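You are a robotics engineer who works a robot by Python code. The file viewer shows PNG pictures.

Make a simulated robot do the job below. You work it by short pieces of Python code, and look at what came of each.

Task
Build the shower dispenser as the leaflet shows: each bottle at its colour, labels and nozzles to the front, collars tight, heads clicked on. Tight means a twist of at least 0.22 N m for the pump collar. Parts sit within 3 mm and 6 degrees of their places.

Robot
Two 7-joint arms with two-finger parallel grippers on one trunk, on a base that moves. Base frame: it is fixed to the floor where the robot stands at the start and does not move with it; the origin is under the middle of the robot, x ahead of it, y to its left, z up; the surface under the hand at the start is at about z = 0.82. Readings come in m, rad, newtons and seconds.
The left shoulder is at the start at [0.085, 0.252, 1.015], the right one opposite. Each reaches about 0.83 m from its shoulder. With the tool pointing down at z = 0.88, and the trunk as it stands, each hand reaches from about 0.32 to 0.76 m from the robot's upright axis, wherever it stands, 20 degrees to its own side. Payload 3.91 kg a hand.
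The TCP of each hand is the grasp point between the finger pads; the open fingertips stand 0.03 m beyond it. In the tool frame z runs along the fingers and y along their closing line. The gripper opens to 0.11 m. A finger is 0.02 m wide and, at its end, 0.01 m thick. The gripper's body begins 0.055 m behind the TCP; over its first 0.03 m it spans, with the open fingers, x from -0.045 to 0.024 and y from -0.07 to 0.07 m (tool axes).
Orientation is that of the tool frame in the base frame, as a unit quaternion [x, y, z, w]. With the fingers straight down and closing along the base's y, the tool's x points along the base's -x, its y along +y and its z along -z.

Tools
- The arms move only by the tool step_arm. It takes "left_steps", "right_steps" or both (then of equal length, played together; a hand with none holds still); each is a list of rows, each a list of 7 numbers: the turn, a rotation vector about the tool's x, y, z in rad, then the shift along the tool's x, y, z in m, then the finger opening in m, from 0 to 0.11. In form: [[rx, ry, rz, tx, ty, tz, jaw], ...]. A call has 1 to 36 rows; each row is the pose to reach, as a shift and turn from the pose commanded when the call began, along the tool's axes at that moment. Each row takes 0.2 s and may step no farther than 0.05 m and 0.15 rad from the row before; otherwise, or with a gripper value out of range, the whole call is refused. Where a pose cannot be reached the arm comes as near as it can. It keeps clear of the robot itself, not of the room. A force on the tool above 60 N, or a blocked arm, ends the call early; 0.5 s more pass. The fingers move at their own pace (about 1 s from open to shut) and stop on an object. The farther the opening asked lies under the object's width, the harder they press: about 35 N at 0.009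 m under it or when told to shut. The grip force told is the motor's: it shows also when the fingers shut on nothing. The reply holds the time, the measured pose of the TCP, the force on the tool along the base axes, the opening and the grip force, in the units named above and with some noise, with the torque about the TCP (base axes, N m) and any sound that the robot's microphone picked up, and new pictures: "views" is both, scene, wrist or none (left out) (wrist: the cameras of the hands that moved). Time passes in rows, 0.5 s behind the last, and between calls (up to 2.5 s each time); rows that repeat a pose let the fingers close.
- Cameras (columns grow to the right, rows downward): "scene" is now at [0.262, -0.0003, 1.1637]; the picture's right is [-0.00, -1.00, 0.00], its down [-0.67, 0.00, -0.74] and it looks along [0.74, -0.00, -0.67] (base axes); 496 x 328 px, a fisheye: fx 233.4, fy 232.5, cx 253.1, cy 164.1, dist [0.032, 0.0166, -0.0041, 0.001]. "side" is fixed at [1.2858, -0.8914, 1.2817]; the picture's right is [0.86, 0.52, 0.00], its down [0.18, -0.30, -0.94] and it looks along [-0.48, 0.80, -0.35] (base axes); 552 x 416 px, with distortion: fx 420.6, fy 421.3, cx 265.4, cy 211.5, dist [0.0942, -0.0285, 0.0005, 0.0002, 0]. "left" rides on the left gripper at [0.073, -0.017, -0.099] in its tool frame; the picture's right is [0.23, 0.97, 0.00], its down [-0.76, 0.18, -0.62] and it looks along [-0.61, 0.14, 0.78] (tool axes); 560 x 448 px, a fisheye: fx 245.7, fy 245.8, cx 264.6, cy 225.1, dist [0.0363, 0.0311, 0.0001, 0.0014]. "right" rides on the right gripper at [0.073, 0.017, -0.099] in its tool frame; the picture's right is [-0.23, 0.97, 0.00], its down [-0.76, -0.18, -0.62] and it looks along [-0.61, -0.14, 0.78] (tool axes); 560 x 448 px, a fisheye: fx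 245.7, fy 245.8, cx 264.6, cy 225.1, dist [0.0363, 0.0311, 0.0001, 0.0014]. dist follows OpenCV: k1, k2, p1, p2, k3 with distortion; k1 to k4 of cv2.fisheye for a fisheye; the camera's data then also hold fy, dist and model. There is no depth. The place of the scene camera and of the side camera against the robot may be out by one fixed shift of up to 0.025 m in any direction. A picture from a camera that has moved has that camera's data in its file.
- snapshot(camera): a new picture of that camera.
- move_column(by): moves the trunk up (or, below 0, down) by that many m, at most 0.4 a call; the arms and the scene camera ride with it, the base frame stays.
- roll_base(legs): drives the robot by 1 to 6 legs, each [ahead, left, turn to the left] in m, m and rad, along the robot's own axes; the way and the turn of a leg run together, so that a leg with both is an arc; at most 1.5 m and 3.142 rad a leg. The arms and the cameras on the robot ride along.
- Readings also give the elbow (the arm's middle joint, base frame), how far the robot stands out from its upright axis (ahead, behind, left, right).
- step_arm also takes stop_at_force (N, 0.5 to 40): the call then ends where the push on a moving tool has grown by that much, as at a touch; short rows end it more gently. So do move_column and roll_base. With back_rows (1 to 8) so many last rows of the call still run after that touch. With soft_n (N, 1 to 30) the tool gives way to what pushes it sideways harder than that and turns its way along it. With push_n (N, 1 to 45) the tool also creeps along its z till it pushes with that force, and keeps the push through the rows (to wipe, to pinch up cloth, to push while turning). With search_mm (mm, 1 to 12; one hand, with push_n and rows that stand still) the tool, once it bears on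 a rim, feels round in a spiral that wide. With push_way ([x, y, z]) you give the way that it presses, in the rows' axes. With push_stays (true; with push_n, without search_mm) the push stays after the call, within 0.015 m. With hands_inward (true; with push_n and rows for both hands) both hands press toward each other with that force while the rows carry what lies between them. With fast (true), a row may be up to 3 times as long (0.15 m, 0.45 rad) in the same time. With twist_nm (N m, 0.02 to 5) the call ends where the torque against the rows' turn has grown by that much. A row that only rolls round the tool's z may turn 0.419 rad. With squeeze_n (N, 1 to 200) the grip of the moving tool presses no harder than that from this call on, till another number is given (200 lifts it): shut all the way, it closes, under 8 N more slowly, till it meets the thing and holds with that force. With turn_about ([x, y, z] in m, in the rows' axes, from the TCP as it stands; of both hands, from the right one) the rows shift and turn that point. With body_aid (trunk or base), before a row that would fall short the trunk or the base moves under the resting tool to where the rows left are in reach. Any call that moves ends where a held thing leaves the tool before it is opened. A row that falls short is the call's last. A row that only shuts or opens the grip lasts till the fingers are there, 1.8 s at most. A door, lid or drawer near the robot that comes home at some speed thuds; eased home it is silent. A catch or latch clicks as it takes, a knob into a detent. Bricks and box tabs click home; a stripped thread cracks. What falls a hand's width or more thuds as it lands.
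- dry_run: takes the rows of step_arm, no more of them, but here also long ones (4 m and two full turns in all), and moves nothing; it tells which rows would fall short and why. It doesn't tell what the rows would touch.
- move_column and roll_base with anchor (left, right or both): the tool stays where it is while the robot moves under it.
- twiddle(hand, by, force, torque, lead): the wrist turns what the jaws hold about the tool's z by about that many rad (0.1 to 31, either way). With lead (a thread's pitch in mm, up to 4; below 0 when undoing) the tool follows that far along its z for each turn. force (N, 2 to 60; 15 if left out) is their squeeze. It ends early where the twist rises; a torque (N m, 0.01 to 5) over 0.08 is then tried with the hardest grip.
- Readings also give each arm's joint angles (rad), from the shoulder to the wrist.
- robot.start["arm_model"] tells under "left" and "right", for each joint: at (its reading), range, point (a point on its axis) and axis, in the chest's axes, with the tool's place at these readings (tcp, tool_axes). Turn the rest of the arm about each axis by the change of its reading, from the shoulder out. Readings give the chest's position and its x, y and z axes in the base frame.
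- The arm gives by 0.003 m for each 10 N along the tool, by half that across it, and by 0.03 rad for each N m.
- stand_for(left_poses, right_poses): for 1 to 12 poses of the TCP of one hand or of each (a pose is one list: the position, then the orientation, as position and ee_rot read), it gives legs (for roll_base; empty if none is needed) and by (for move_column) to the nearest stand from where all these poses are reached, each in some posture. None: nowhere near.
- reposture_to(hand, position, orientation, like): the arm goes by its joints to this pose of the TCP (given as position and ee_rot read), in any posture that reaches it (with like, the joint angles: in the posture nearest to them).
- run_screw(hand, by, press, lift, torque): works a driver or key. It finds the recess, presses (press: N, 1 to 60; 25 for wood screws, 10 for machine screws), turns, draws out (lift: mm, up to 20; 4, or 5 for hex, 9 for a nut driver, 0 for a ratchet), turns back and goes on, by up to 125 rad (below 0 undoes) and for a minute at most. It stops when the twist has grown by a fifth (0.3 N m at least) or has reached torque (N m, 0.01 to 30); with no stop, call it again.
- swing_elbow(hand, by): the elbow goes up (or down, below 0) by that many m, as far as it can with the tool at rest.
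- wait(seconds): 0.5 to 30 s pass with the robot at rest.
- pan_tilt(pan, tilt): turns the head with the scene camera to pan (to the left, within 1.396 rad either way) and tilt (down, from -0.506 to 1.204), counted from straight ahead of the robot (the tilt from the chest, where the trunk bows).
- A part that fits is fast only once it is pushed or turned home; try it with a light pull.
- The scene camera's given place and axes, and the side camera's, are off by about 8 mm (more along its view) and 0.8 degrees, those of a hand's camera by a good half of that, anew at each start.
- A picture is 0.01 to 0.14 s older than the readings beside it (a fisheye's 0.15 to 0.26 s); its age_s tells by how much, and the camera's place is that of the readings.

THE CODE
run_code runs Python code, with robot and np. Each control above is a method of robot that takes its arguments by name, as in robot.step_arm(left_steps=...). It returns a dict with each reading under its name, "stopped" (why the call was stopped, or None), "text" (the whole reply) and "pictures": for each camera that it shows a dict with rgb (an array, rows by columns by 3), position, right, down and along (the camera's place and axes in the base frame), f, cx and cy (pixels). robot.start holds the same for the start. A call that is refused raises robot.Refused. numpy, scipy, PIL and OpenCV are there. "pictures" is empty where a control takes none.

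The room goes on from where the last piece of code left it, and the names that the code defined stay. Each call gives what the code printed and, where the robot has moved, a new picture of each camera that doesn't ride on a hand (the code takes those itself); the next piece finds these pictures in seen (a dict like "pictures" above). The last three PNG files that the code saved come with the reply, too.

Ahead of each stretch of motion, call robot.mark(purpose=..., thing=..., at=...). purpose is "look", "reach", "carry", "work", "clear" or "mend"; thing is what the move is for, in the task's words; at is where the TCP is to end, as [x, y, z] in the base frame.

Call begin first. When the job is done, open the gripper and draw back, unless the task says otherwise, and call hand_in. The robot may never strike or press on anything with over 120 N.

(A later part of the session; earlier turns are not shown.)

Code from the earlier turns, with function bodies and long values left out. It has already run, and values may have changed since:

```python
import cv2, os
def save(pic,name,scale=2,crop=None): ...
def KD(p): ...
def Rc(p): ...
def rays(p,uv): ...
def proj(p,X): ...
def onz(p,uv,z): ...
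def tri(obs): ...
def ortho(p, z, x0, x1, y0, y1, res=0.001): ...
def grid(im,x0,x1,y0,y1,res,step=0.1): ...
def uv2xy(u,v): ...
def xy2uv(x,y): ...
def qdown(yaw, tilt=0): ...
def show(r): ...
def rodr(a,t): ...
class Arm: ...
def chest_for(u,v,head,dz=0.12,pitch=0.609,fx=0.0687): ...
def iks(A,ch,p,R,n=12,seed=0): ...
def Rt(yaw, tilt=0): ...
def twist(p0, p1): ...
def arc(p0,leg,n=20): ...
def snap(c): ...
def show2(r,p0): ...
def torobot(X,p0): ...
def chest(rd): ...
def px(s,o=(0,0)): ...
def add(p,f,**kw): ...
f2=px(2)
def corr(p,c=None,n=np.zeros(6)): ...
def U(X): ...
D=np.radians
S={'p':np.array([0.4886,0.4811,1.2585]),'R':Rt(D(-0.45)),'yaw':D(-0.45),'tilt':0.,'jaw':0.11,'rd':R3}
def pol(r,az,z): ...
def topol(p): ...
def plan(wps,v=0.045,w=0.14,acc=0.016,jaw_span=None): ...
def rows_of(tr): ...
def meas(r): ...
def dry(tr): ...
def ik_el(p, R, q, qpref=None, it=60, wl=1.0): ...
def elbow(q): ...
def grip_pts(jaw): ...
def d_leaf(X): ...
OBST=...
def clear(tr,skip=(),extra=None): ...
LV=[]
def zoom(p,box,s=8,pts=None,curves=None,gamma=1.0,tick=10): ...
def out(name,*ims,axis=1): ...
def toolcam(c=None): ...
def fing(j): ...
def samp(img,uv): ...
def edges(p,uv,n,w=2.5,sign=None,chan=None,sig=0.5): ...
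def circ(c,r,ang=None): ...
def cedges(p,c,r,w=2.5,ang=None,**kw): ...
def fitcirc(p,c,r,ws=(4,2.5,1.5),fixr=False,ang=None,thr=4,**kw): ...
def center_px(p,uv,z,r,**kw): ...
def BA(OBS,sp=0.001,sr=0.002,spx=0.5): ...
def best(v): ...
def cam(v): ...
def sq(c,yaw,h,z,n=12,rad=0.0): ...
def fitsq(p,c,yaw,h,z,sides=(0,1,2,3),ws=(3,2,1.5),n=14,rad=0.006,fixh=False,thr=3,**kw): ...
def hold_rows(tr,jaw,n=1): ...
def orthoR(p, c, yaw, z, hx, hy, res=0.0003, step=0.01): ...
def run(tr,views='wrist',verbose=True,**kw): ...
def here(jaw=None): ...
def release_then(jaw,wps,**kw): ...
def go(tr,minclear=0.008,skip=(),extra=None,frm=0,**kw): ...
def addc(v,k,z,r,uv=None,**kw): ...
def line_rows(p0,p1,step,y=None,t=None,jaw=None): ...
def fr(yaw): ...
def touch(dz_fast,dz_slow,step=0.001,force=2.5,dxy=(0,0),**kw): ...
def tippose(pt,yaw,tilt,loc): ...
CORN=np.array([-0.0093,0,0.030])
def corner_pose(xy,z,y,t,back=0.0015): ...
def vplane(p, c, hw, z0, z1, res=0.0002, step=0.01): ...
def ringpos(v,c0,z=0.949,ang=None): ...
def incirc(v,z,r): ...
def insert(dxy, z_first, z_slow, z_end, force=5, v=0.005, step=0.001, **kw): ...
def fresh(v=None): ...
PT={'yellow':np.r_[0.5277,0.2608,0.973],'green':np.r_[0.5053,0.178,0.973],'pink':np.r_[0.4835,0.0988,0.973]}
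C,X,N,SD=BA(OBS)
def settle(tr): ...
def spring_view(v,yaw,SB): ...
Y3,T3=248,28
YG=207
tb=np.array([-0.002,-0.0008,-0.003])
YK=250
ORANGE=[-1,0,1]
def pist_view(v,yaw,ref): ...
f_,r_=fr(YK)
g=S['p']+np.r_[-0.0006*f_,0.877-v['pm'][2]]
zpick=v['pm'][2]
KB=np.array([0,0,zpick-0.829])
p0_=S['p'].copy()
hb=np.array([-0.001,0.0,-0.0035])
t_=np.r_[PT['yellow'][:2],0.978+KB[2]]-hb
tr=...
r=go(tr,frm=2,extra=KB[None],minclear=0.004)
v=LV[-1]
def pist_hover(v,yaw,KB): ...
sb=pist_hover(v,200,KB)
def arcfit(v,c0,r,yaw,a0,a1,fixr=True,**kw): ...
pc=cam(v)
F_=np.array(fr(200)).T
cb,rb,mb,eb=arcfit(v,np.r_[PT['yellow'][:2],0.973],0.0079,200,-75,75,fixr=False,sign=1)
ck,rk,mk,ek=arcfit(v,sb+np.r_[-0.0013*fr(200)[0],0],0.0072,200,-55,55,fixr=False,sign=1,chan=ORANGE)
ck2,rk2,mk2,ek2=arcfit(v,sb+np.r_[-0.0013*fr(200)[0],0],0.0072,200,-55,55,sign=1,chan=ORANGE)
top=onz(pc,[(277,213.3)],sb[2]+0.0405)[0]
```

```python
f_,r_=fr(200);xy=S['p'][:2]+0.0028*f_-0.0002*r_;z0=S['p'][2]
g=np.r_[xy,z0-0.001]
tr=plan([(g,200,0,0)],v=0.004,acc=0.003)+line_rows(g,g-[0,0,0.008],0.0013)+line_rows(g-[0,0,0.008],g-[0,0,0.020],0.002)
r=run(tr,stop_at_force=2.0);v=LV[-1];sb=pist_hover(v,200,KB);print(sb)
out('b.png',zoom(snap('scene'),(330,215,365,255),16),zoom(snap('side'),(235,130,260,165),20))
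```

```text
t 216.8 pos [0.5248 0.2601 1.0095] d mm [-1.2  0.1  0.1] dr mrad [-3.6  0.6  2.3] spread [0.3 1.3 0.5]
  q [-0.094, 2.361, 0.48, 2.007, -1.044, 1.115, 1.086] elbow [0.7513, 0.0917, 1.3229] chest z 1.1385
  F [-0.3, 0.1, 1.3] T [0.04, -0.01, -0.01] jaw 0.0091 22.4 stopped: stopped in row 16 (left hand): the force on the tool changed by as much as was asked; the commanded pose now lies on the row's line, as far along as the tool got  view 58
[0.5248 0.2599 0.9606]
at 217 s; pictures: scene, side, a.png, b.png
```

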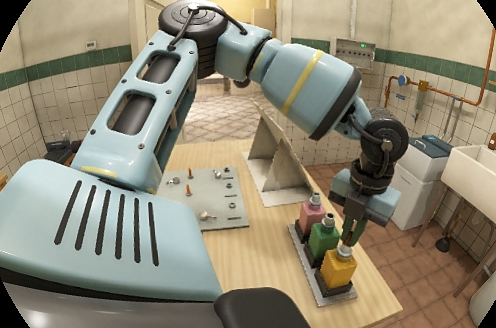

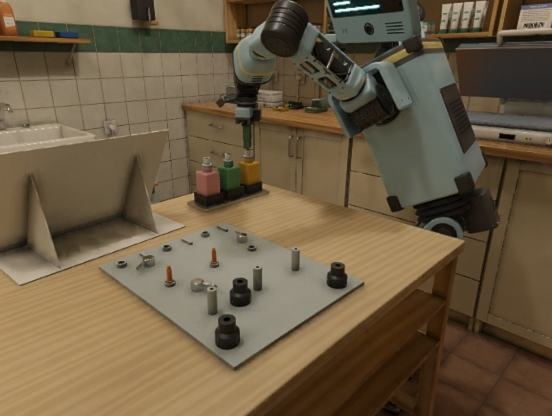

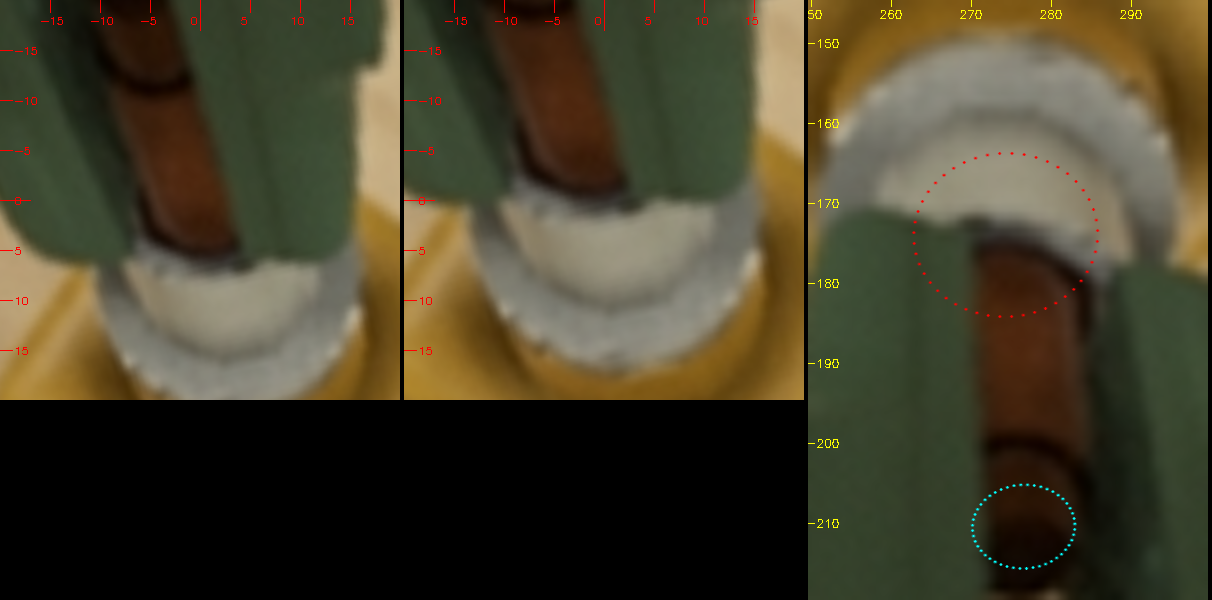

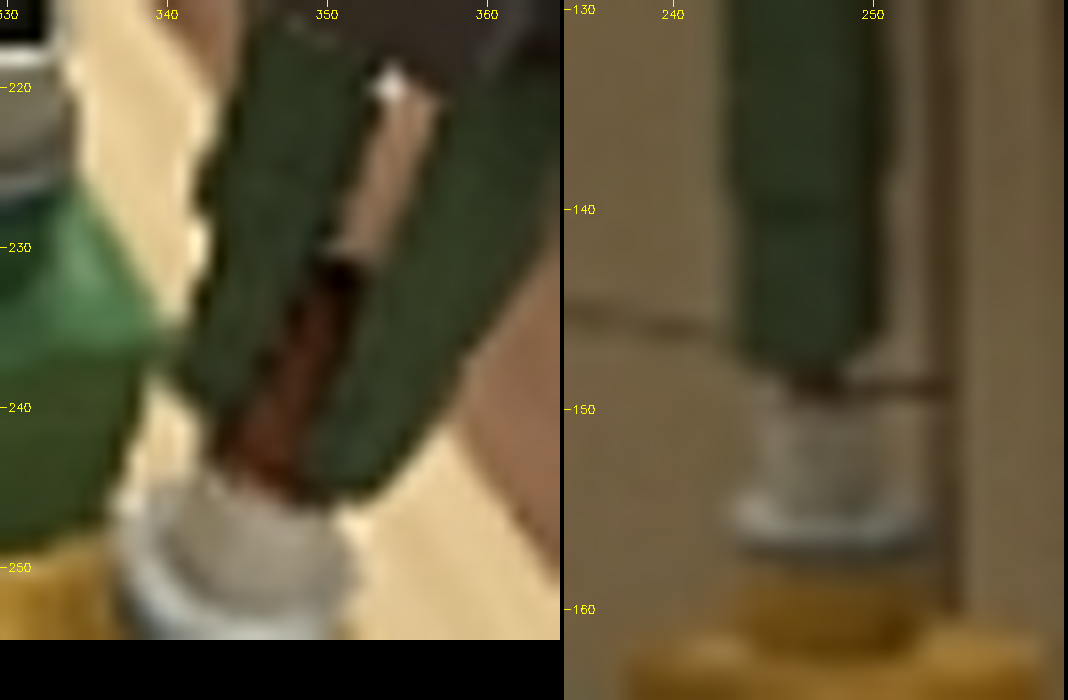

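```python
def still(sec=0.5):
    v=LV[-1];r=robot.wait(seconds=sec);p=snap('left');r['pictures']={'left':p}
    ps,Rs=meas(r);pm=ps.mean(0);Rm=Rs.mean().as_matrix()
    w=dict(p);w.update(name='left',pm=pm,Rm=Rm,jaw=r['left_gripper_width'],cmd=S['p'].copy());LV.append(w)
    g0=cv2.cvtColor(v['rgb'],cv2.COLOR_RGB2GRAY);g1=cv2.cvtColor(w['rgb'],cv2.COLOR_RGB2GRAY)
    pts=cv2.goodFeaturesToTrack(g0[:165,120:440],60,0.03,6)+np.float32([120,0]);q,st,_=cv2.calcOpticalFlowPyrLK(g0,g1,pts,None)
    print('settle: px',np.median((q-pts).reshape(-1,2),0),'mm',np.round((pm-v['pm'])*1e3,1),'t',r['time'],'F',r.get('left_mean force'))
    S['pm']=pm;S['Rm']=Rm;S['bias']=pm-S['p'];S['rd']=r;return w
CMDY=S['p'].copy()
OBST['Py']=(PT['yellow'],0.016,1.003)
p0_=S['p'].copy();tb=np.array([-0.002,-0.0008,-0.003]);YK=250;g=np.r_[X['k2'][:2],0.909]-tb
tr=release_then(0.025,[(p0_+[0,0,0.04],200,0,0.025),(pol(0.365,210,1.06),215,0,0.025),(pol(0.46,243,1.01),243,0,0.025),(g+[0.004,0.016,0.04],YK,0,0.025),(g,YK,0,0.025)])
robot.mark(purpose="reach",thing="piston",at=[*map(float,X['k2'][:2]),0.878])
r=go(tr,frm=4);v=still();save(v,'l.png',2);pist_view(v,YK,v['pm'])
```

```text
19 rows; every row is in reach {'k2': (0.014, 14), 'Py': (0.046, 0), 'tray': (0.056, 14), 'Pg': (0.063, 0), 'h2': (0.078, 14)}
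t 221.3 pos [ 0.7566 -0.2265  0.909 ] d mm [-2.2 -0.4 -3. ] dr mrad [-3.3  0.1 -0.1] spread [0.4 0.9 0.6]
  q [1.154, 1.908, -1.246, 1.199, -1.101, 1.189, 0.478] elbow [0.9531, -0.0096, 1.1973] chest z 1.1386
  F [0.6, 0.1, 0.0] T [-0.04, -0.03, 0.01] jaw 0.0251 0.0 stopped: None  view 59
settle: px [-1.6539  0.5393] mm [ 0.2 -0.2 -0.3] t 221.8 F [-0.16, -0.15, -0.3]
at 222 s; pictures: scene, side, l.png, a.png
```

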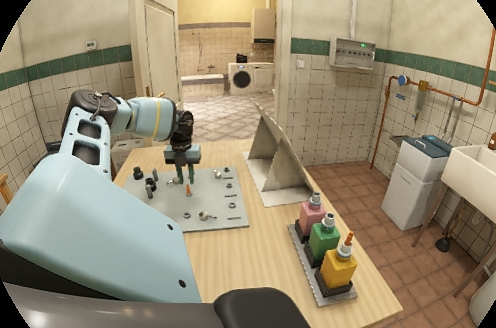

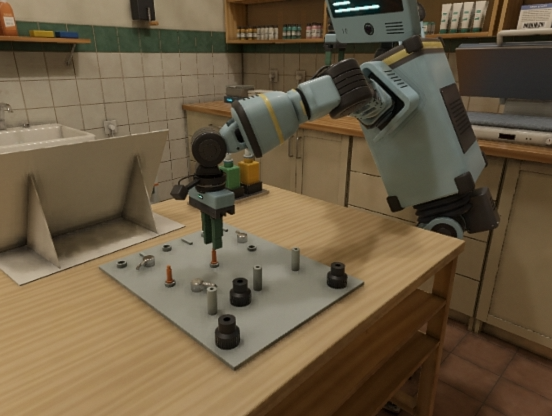

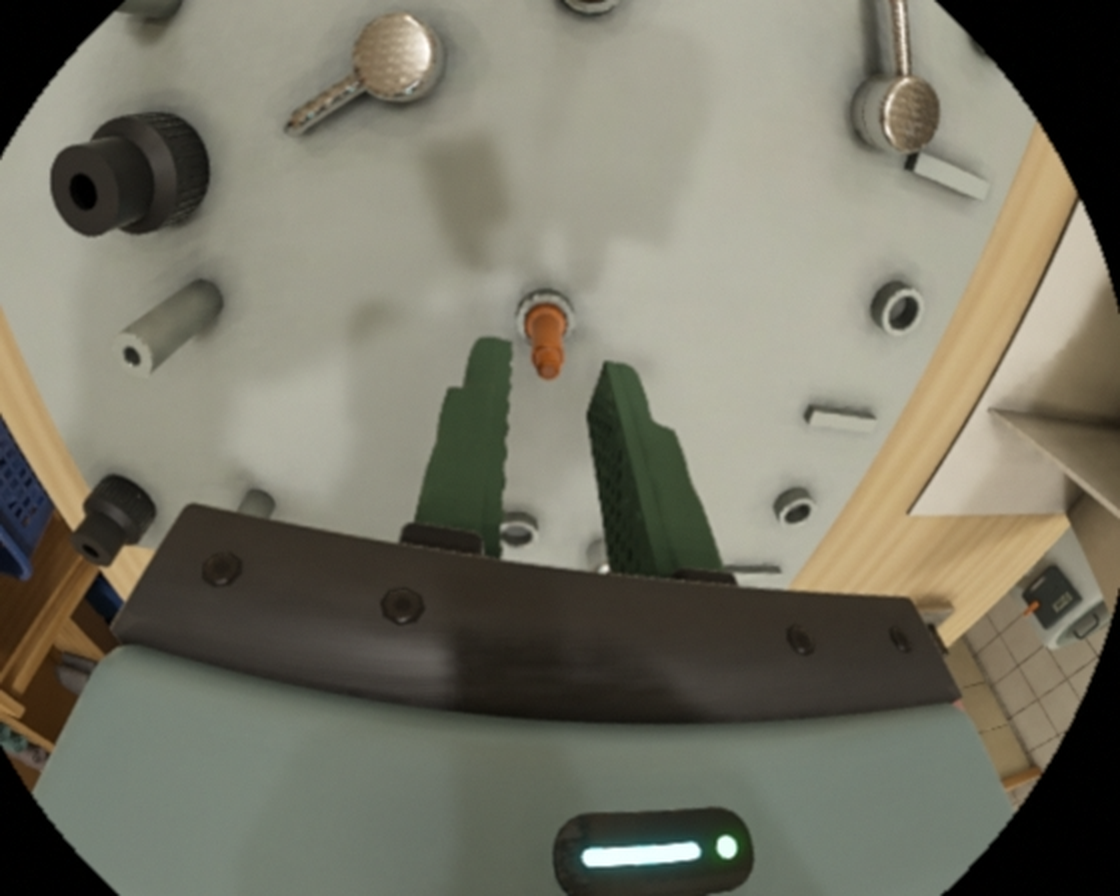

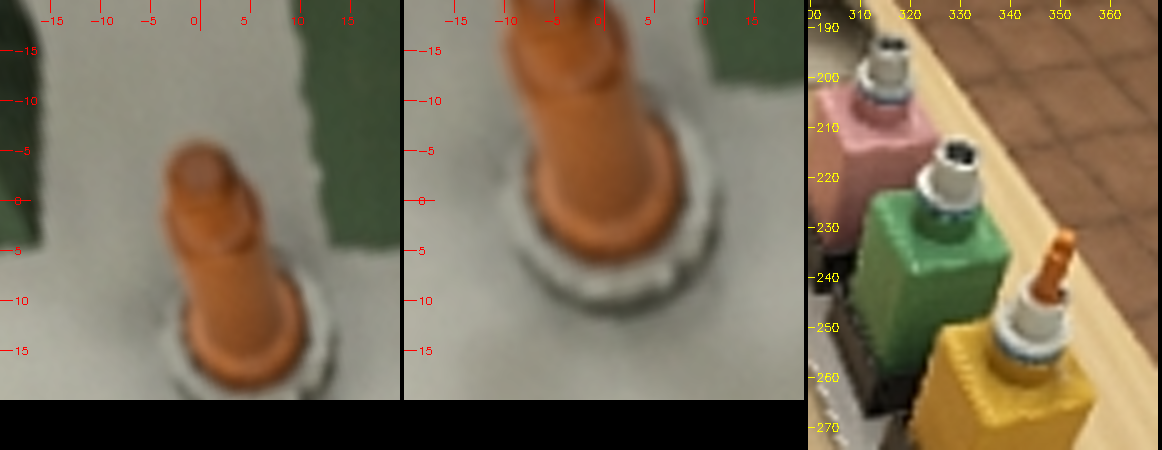

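```python
add(v,f2,h2=(395,55),z2=(291,130),h3=(911,113),c2=(83,190))
f_,r_=fr(YK);g=S['p']+np.r_[-0.0018*f_,0.8778-v['pm'][2]]
tr=plan([(g,YK,0,0.025)],v=0.014,acc=0.01);tr=hold_rows(hold_rows(tr,0.025),0.0,2)
r=go(tr,skip=['k2'],squeeze_n=20);v=LV[-1];zpick=v['pm'][2];vp=v
assert 0.007<r['left_gripper_width']<0.012
del OBST['k2'];KB=np.array([0,0,zpick-0.8275])
p0_=S['p'].copy();hb=np.array([-0.0008,0.0,-0.0035]);YG=205;t_=np.r_[PT['green'][:2],0.977+KB[2]]-hb
tr=plan([(p0_+[0,0,0.03],YK,0,0),(pol(0.47,243,0.975),240,0,0),(pol(0.385,216,1.04),216,0,0),(t_+[0,0,0.012],YG,0,0),(t_,YG,0,0)])
robot.mark(purpose="carry",thing="piston",at=[*map(float,PT['green'][:2]),1.009])
r=go(tr,frm=2,extra=KB[None],minclear=0.004);v=still();save(v,'l.png',2)
sb=pist_hover(v,YG,KB)
def pist_fit(v,yaw,sb,key):
    F_=np.array(fr(yaw)).T
    cb,rb,mb,eb=arcfit(v,np.r_[PT[key][:2],0.973],0.0078,yaw,-70,70,sign=1);print('bore',(cb-sb)[:2]@F_,rb,mb,cb)
    ck,rk,mk,ek=arcfit(v,sb,0.0072,yaw,-55,55,sign=1,chan=ORANGE);print('foot',(ck-sb)[:2]@F_,rk,mk)
    out('b.png',zoom(v,(255,150,295,225),8,curves=[eb,ek],gamma=0.6),zoom(vp,(255,150,295,225),8,gamma=0.6),zoom(snap('scene'),tuple(proj(corr(snap('scene')),PT[key])[0][[0,1,0,1]]+[-17,-28,18,12]),14),zoom(snap('side'),tuple(proj(corr(snap('side')),PT[key])[0][[0,1,0,1]]+[-12,-18,13,14]),18))
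    return (cb-ck)[:2]
d=pist_fit(v,YG,sb,'green');print(d@np.array(fr(YG)).T)
```

```text
8 rows; every row is in reach {'tray': (0.025, 4), 'h2': (0.07, 3), 'z2': (0.08, 5), 'post2': (0.082, 4), 'k3': (0.087, 4)}
t 224.2 pos [ 0.7574 -0.2251  0.8774] d mm [-2.  -0.6 -3.7] dr mrad [-1.8 -0.4 -1.3] spread [0.3 1.  0.3]
  q [1.143, 1.871, -1.309, 1.192, -1.079, 1.114, 0.469] elbow [0.9475, -0.0132, 1.1919] chest z 1.1386
  F [-0.6, -0.4, -0.6] T [0.02, 0.0, 0.01] jaw 0.0088 22.7 stopped: None {'left_mean force': [0.35, 0.12, -0.15]} view 61
16 rows; every row is in reach {'Pg': (0.005, 13), 'green': (0.048, 13), 'Py': (0.055, 12), 'Pp': (0.058, 13), 'tray': (0.065, 0)}
t 228.5 pos [0.5064 0.1783 1.0276] d mm [ 0.1  0.1 -2.8] dr mrad [-1.7  3.3  0.1] spread [0.8 0.5 0.9]
  q [1.759, 1.134, -0.942, 1.843, -1.595, 1.955, 1.11] elbow [0.7494, 0.0225, 1.1036] chest z 1.1412
  F [0.3, -0.3, 0.0] T [-0.03, -0.02, -0.06] jaw 0.0088 22.6 stopped: None  view 62
settle: px [-0.7482  0.1039] mm [-0.7 -0.1 -1.2] t 229.0 F [0.37, -0.05, 0.19]
bore [-0.0002  0.    ] 0.0078 0.19294491421533086 [0.5057 0.1782 0.973 ]
foot [-0.0005 -0.    ] 0.0072 0.062764643963348
[0.0003 0.    ]
at 229 s; pictures: scene, side, l.png, a.png, b.png
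```

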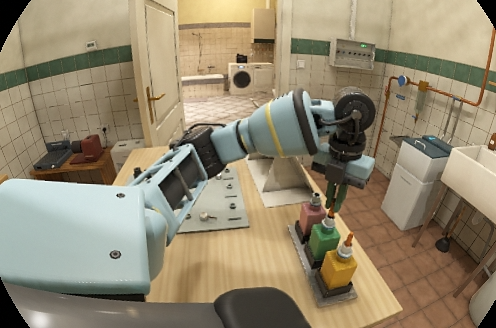

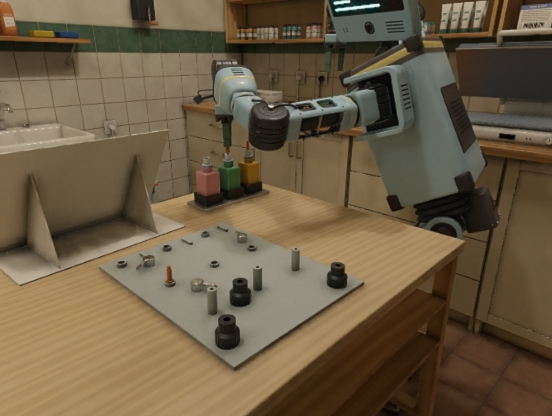

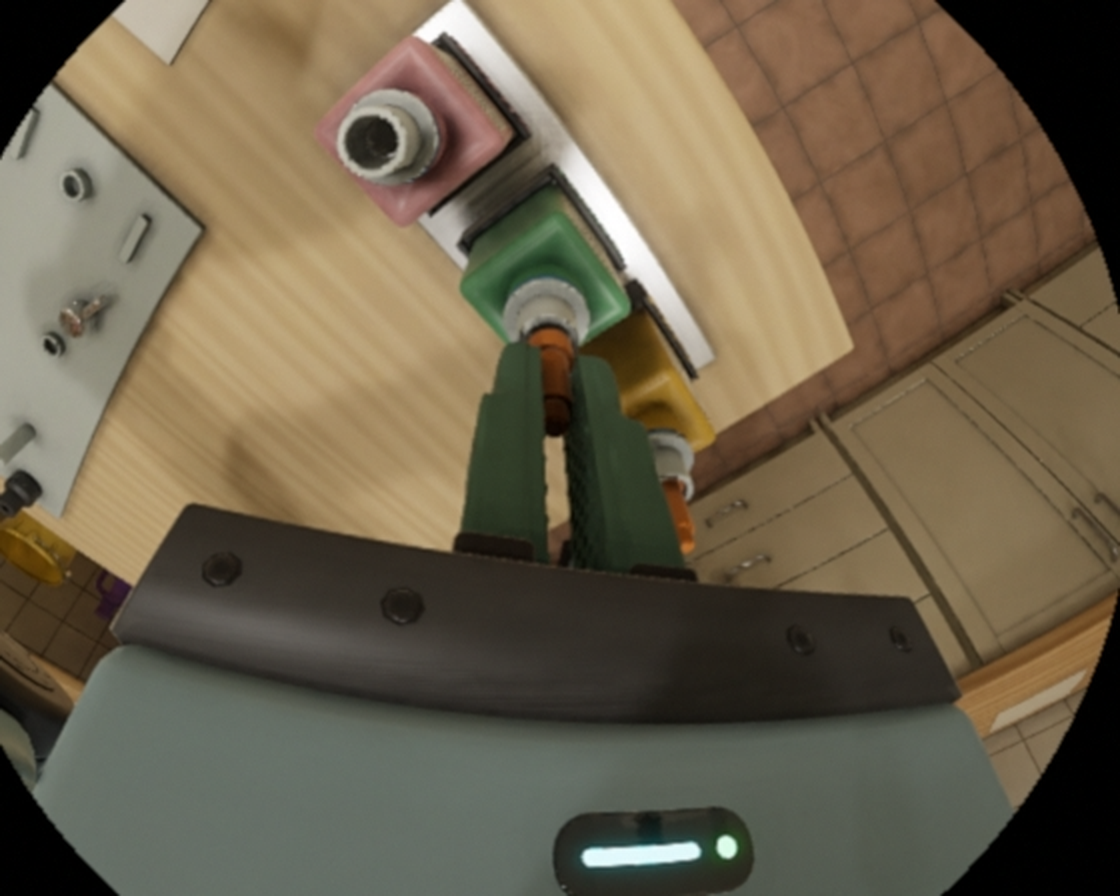

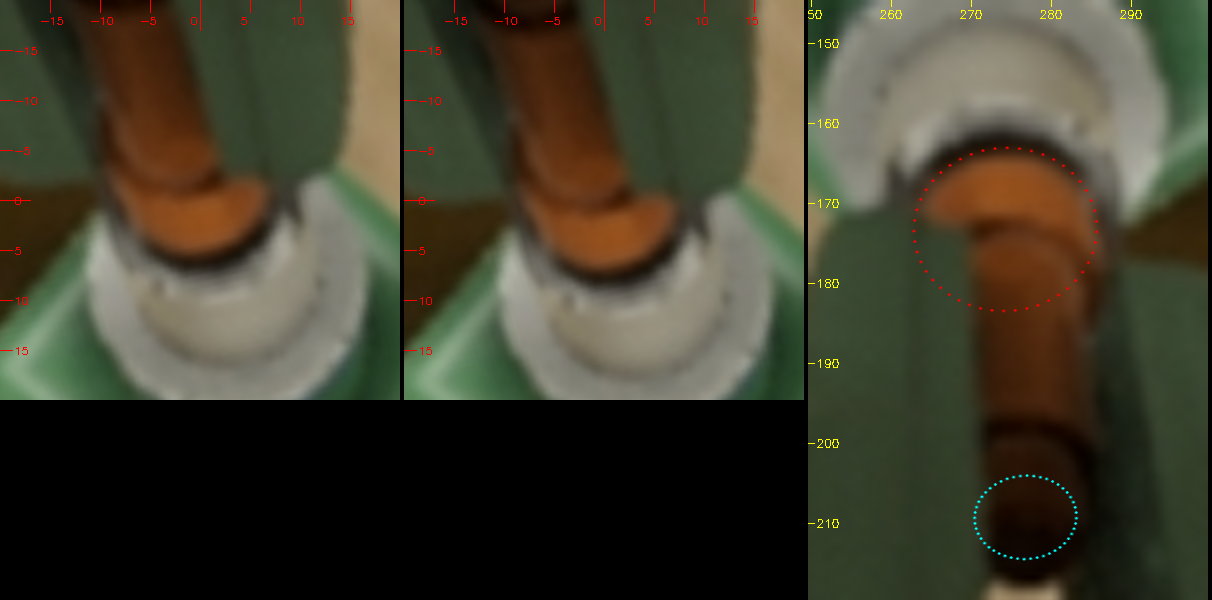

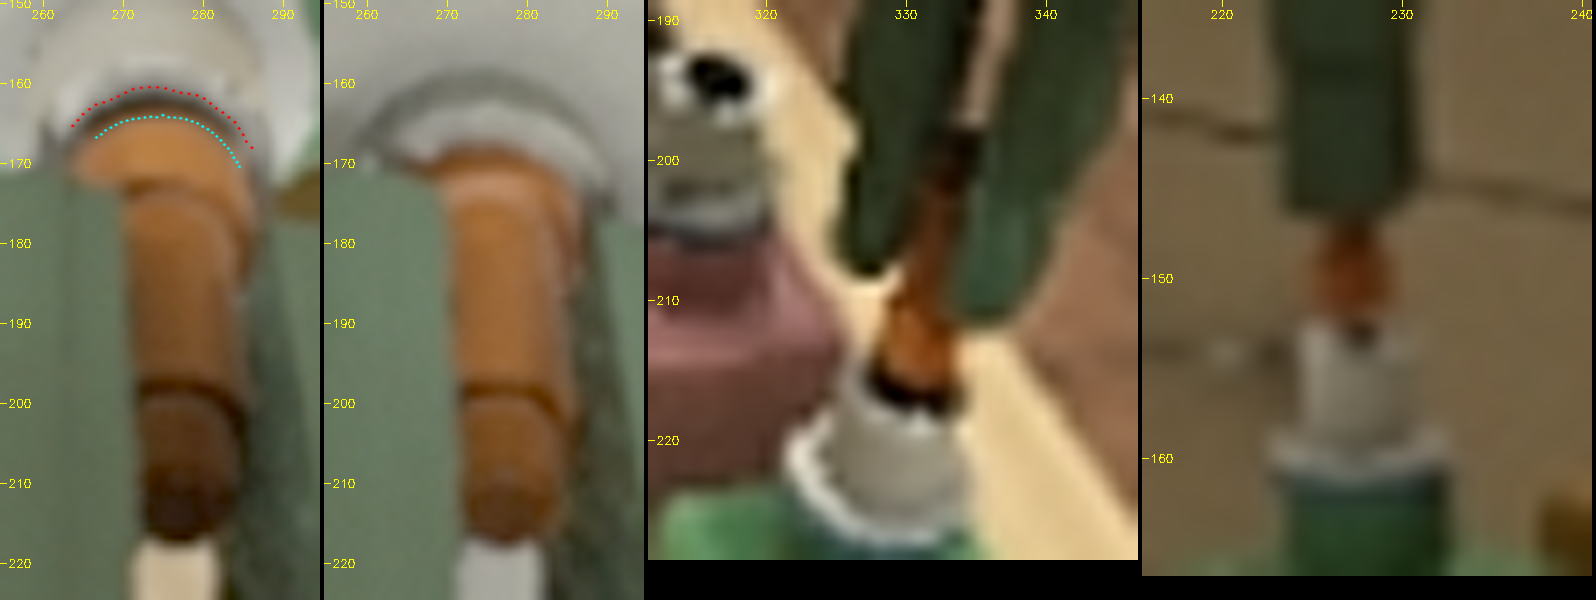

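```python
c,rr=addc(v,'Pp',0.973,0.0079,uv=(185.5,70.5),sign=1);PT['pink'][:2]=(2*PT['pink'][:2]+c[:2])/3
def pist_insert(dxy,gap):
    g=S['p']+np.r_[dxy,-max(gap-0.003,0.0005)];y,t=np.degrees(S['yaw']),np.degrees(S['tilt'])
    tr=plan([(g,y,t,0)],v=0.004,acc=0.003)+line_rows(g,g-[0,0,0.007],0.0014)+line_rows(g-[0,0,0.007],g-[0,0,0.019],0.002)
    return run(tr,stop_at_force=2.0)
r=pist_insert(0.0003*fr(YG)[0],0.003);v=LV[-1];sb=pist_hover(v,YG,KB);print(sb)
```

```text
Pp [185.06  70.75] [0.4845 0.0977 0.973 ] r 0.0078 res 0.14 47
t 232.4 pos [0.5057 0.1788 1.0091] d mm [-0.3  0.7 -1.8] dr mrad [-1.   2.6  0.5] spread [0.6 0.6 0.7]
  q [1.815, 1.171, -1.075, 1.855, -1.581, 1.864, 1.105] elbow [0.7554, 0.0191, 1.1123] chest z 1.1415
  F [0.1, -0.1, 0.4] T [0.02, 0.0, 0.0] jaw 0.0088 22.6 stopped: stopped in row 13 (left hand): the force on the tool changed by as much as was asked; the commanded pose now lies on the row's line, as far along as the tool got  view 64
[0.5056 0.1787 0.9592]
at 232 s; pictures: scene, side, a.png
```

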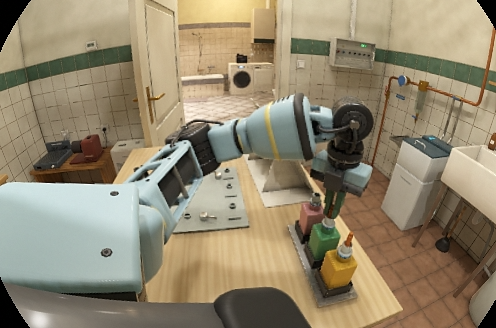

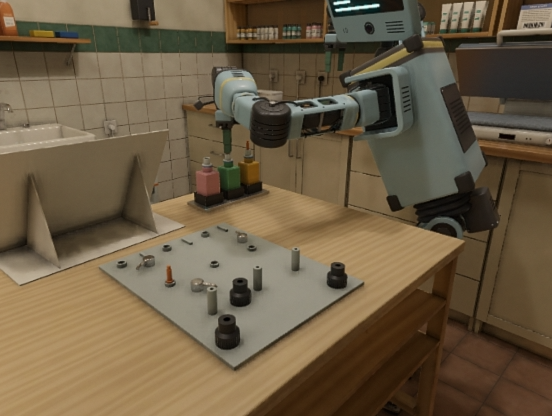

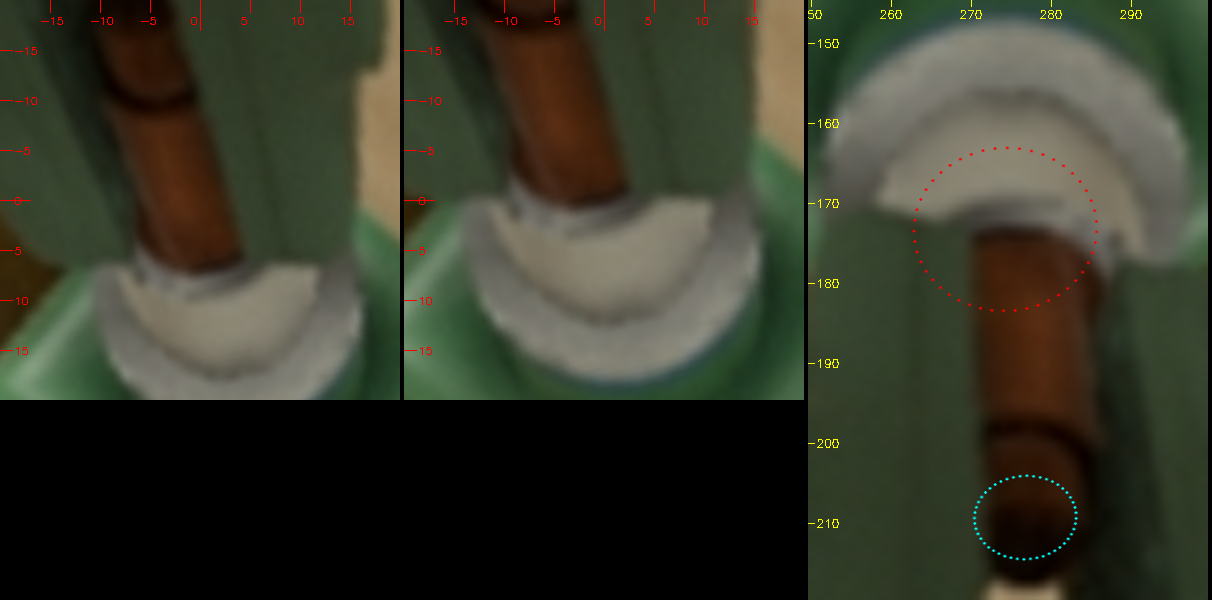

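```python
OBST['Pg']=(PT['green'],0.016,1.003);Y3,T3=254,18
p0_=S['p'].copy();tb=np.array([-0.0022,-0.0005,-0.0025]);g=corner_pose(X['k3'],0.879,Y3,T3,0.006)-tb
tr=release_then(0.025,[(p0_+[0,0,0.04],YG,1,0.025),(pol(0.41,217,1.055),220,7,0.025),(pol(0.54,247,1.0),247,15,0.025),(g+[0.004,0.016,0.035],Y3,T3,0.025),(g,Y3,T3,0.025)])
robot.mark(purpose="reach",thing="piston",at=list(map(float,corner_pose(X['k3'],0.846,Y3,T3,0.006))))
r=go(tr,frm=4);v=still();save(v,'l.png',2);cn=v['pm']+v['Rm']@CORN;print(cn);pist_view(v,Y3,cn)
```

```text
19 rows; every row is in reach {'k3': (0.012, 14), 'h2': (0.043, 14), 'Pg': (0.048, 0), 'tray': (0.055, 14), 'Pp': (0.063, 0)}
t 236.8 pos [ 0.7311 -0.3331  0.9093] d mm [-3.6 -1.2 -3.6] dr mrad [ 5.   1.4 -6. ] spread [0.3 0.8 1.2]
  q [1.775, 1.677, -1.564, 0.782, -1.487, 1.121, 0.421] elbow [0.9147, -0.0207, 1.133] chest z 1.141
  F [-0.1, -0.1, 0.7] T [0.0, -0.02, -0.01] jaw 0.0248 0.1 stopped: None  view 65
settle: px [0.0488 0.7685] mm [-0.4  0.1  0.3] t 237.3 F [-0.25, -0.04, -0.33]
[ 0.7305 -0.3332  0.8781]
at 237 s; pictures: scene, side, l.png, a.png
```

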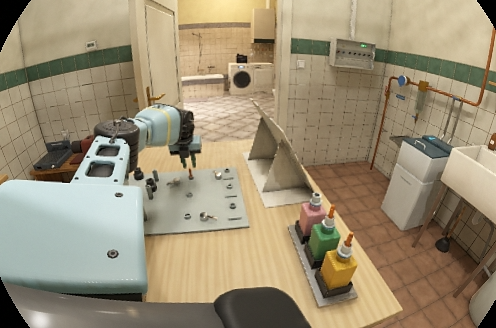

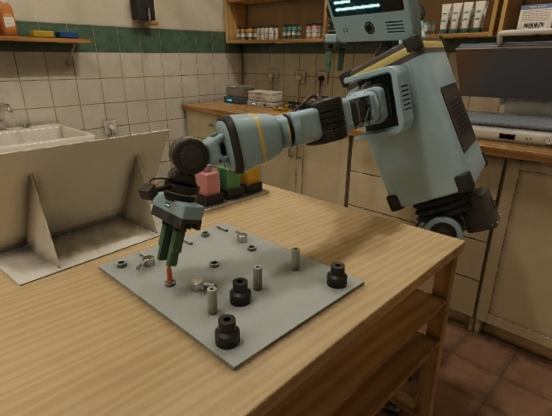

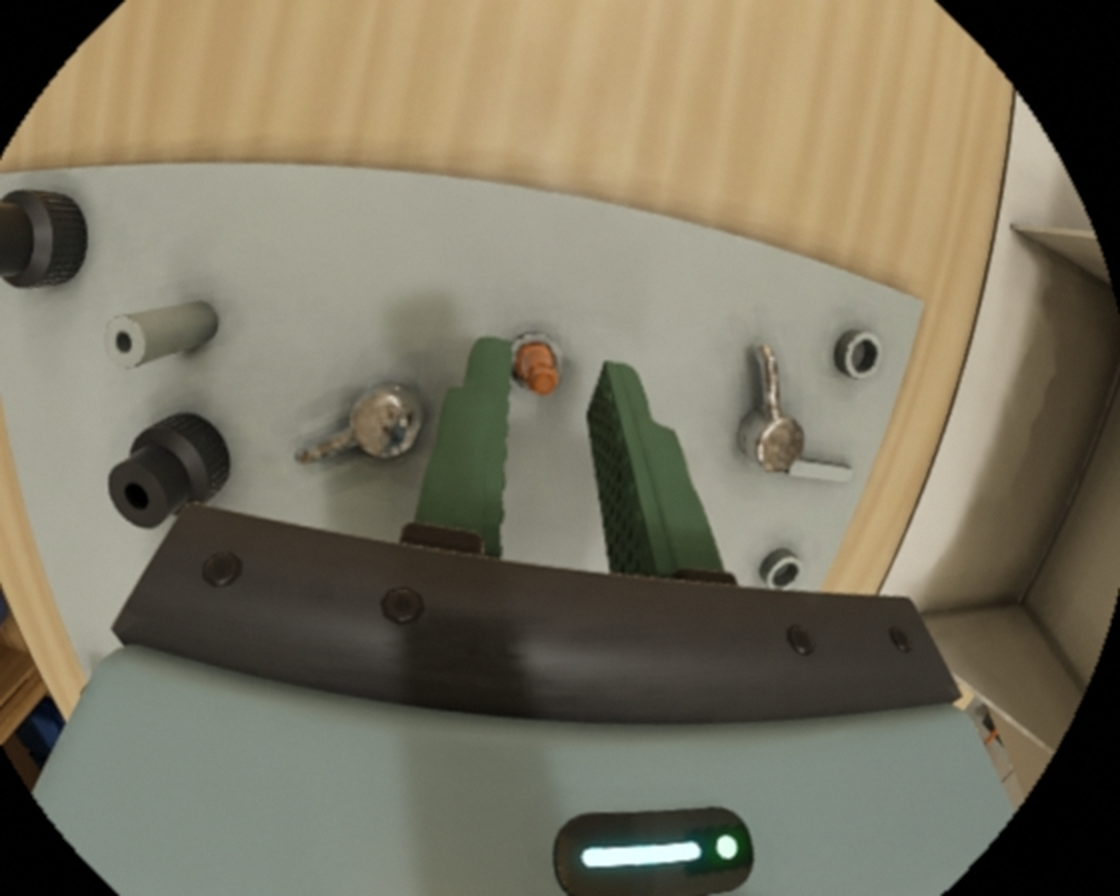

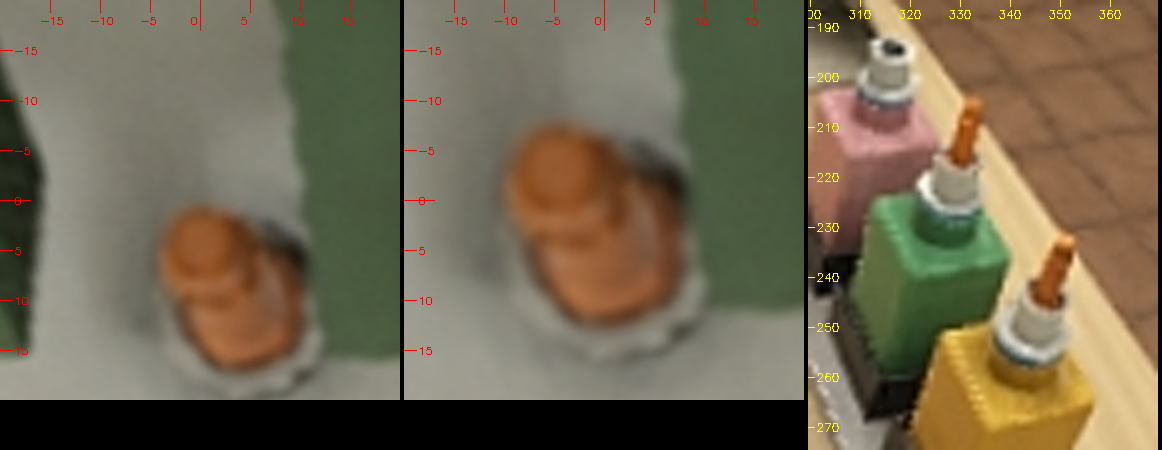

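```python
add(v,f2,h2=(380,423),z2=(302,457),h3=(779,444),z3=(764,349),c2=(136,494),tNR=(923,300))
f_,r_=fr(Y3);g=S['p']+np.r_[-0.001*f_+0.0003*r_,0.847-cn[2]]
tr=plan([(g,Y3,T3,0.025)],v=0.014,acc=0.01);tr=hold_rows(hold_rows(tr,0.025),0.0,2)
r=go(tr,skip=['k3'],squeeze_n=20);v=LV[-1];vp=v;cn=v['pm']+v['Rm']@CORN
assert 0.007<r['left_gripper_width']<0.012
del OBST['k3'];KB=CORN+Rt(D(Y3),D(T3)).T@np.r_[0.0056*f_,0.8275-cn[2]]
p0_=S['p'].copy();hb=np.array([-0.0008,0.0,-0.003]);YG=207;t_=tippose(np.r_[PT['pink'][:2],0.978],YG,T3,KB)-hb
tr=plan([(p0_+[0,0,0.03],Y3,T3,0),(pol(0.56,248,0.98),246,T3,0),(pol(0.445,224,1.04),220,T3,0),(t_+[0,0,0.012],YG,T3,0),(t_,YG,T3,0)])
robot.mark(purpose="carry",thing="piston",at=[*map(float,t_[:2]),1.009])
r=go(tr,frm=2,extra=KB[None],minclear=0.004);v=still();save(v,'l.png',2)
sb=pist_hover(v,YG,KB);print(sb,(PT['pink']-sb)[:2]@np.array(fr(YG)).T)
out('b.png',zoom(v,(250,155,300,225),8,gamma=0.6),zoom(vp,(250,155,300,225),8,gamma=0.6),zoom(snap('scene'),(300,165,335,210),14),zoom(snap('side'),(193,138,220,170),18))
```

```text
8 rows; every row is in reach {'h2': (0.022, 4), 'tray': (0.024, 4), 'z3': (0.066, 5), 'z2': (0.068, 4), 'c2': (0.072, 7)}
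t 239.7 pos [ 0.7312 -0.3312  0.8782] d mm [-4.  -0.2 -3.6] dr mrad [ 2.5 -0.3 -6.7] spread [0.2 0.9 0.5]
  q [1.719, 1.655, -1.656, 0.77, -1.377, 1.021, 0.415] elbow [0.9091, -0.0201, 1.1312] chest z 1.141
  F [-0.8, 0.3, -0.3] T [0.0, -0.03, -0.03] jaw 0.0092 22.6 stopped: None {'left_mean force': [-0.04, -0.07, -0.05]} view 67
17 rows; every row is in reach {'Pp': (0.006, 14), 'pink': (0.049, 14), 'Pg': (0.053, 14), 'tray': (0.065, 0), 'green': (0.067, 14)}
t 243.6 pos [0.4886 0.1016 1.0278] d mm [-1.5  0.4 -4. ] dr mrad [ 2.4  5.5 -0.8] spread [0.2 0.8 0.2]
  q [1.873, 1.351, -1.127, 1.904, -1.787, 1.667, 0.983] elbow [0.8084, -0.0025, 1.1252] chest z 1.1384
  F [-0.2, -0.1, -0.3] T [-0.02, -0.03, 0.01] jaw 0.0092 22.4 stopped: None  view 68
settle: px [0.0654 0.0618] mm [-0.  -0.  -0.4] t 244.1 F [-0.12, 0.44, -0.16]
[0.4829 0.099  0.9767] [-0.0007  0.0009]
at 244 s; pictures: scene, side, l.png, a.png, b.png
```

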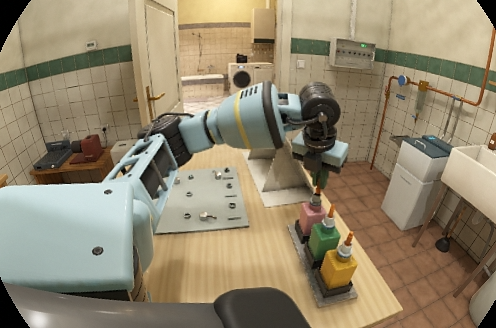

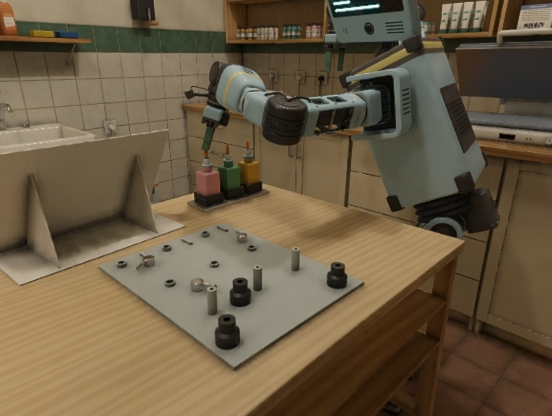

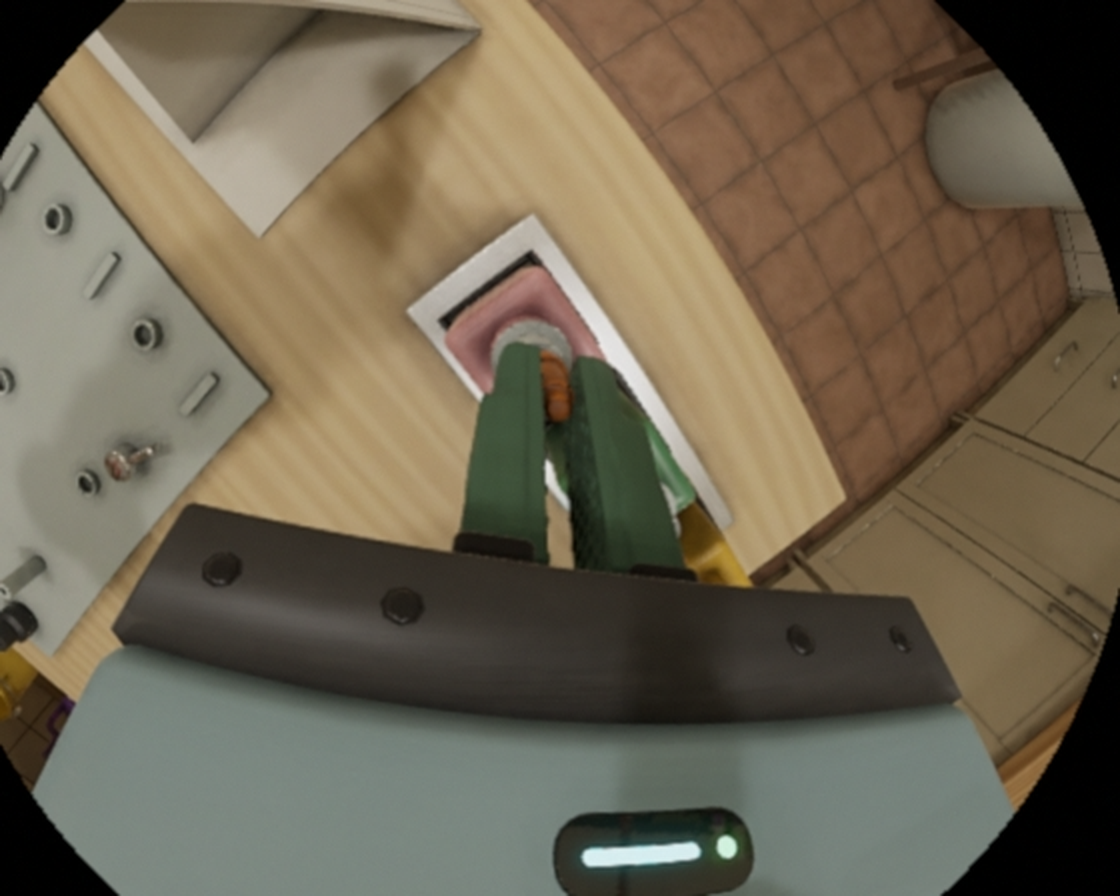

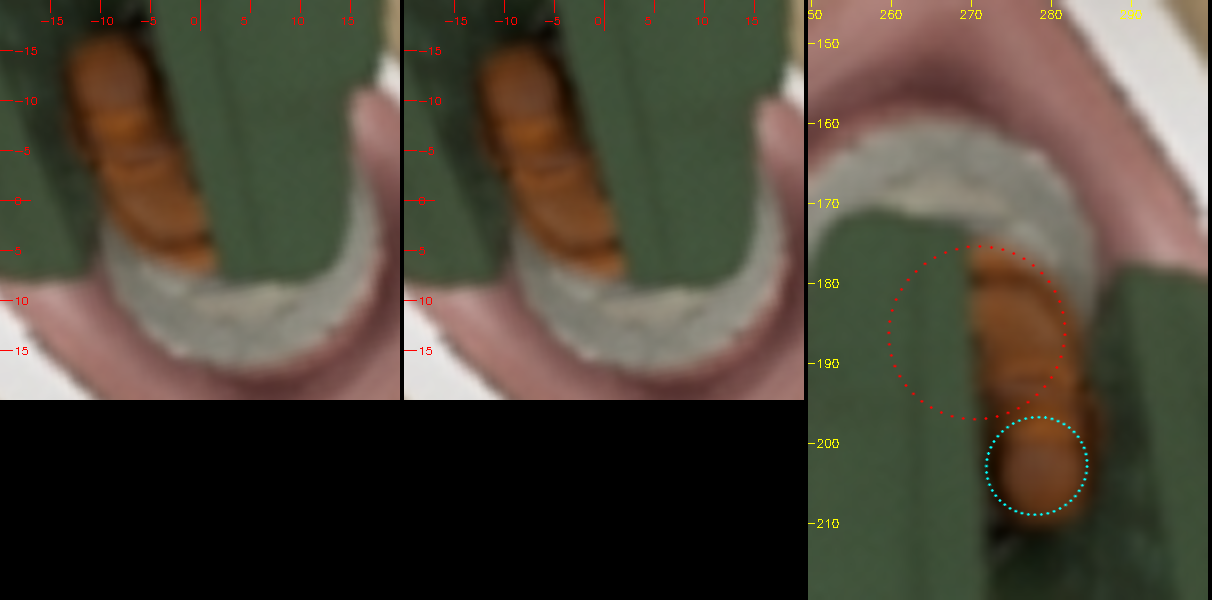

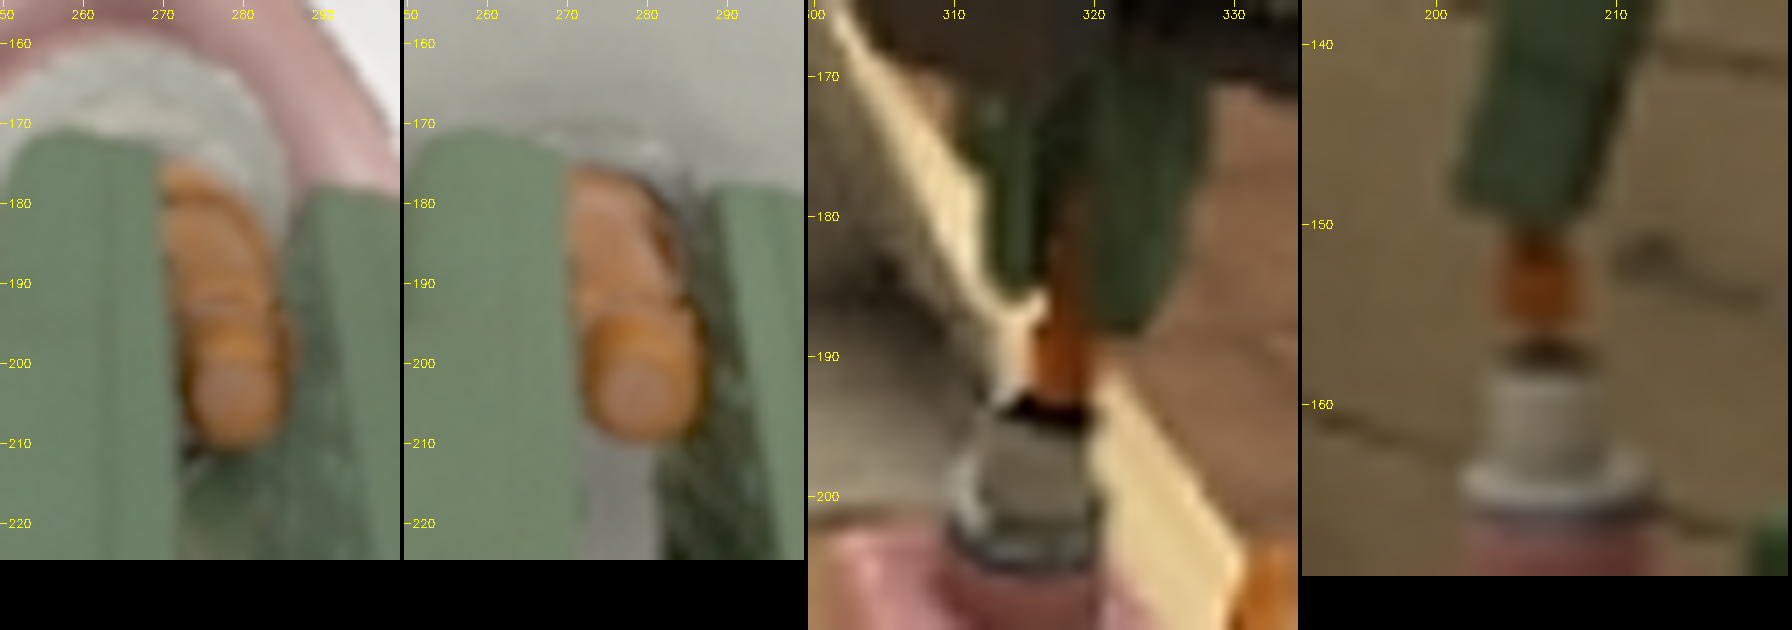

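```python
F_=np.array(fr(YG)).T;PINKC=[1,-1,0]
w=LV[63];cb,_,_,_=fitcirc(cam(w),np.r_[PT['pink'][:2],0.973],0.0078,sign=1)
cf,rf,mf,_=arcfit(w,np.r_[cb[:2],0.952],0.0155,YG,-110,60,fixr=False,sign=1,chan=PINKC);print('free view: flange-bore',(cf-cb)[:2]@F_,rf,mf)
cf,rf,mf,ef=arcfit(v,np.r_[PT['pink'][:2],0.952],0.0155,YG,-75,85,fixr=False,sign=1,chan=PINKC);print('flange',(cf-sb)[:2]@F_,rf,mf)
ck,rk,mk,ek=arcfit(v,sb,0.0072,YG,-55,0,sign=1,chan=ORANGE);print('foot',(ck-sb)[:2]@F_,mk)
out('a.png',zoom(v,(240,150,300,215),12,curves=[ef,ek,proj(cam(v),circ(np.r_[cf[:2],0.973],0.0104))]))
```

```text
free view: flange-bore [-0.0008  0.0002] 0.01640011188925116 0.12589104643394394
flange [-0.0005  0.0014] 0.015414223504790839 0.10418048938341466
foot [ 0.0003 -0.0007] 0.09598309230804641
at 244 s; pictures: a.png
```

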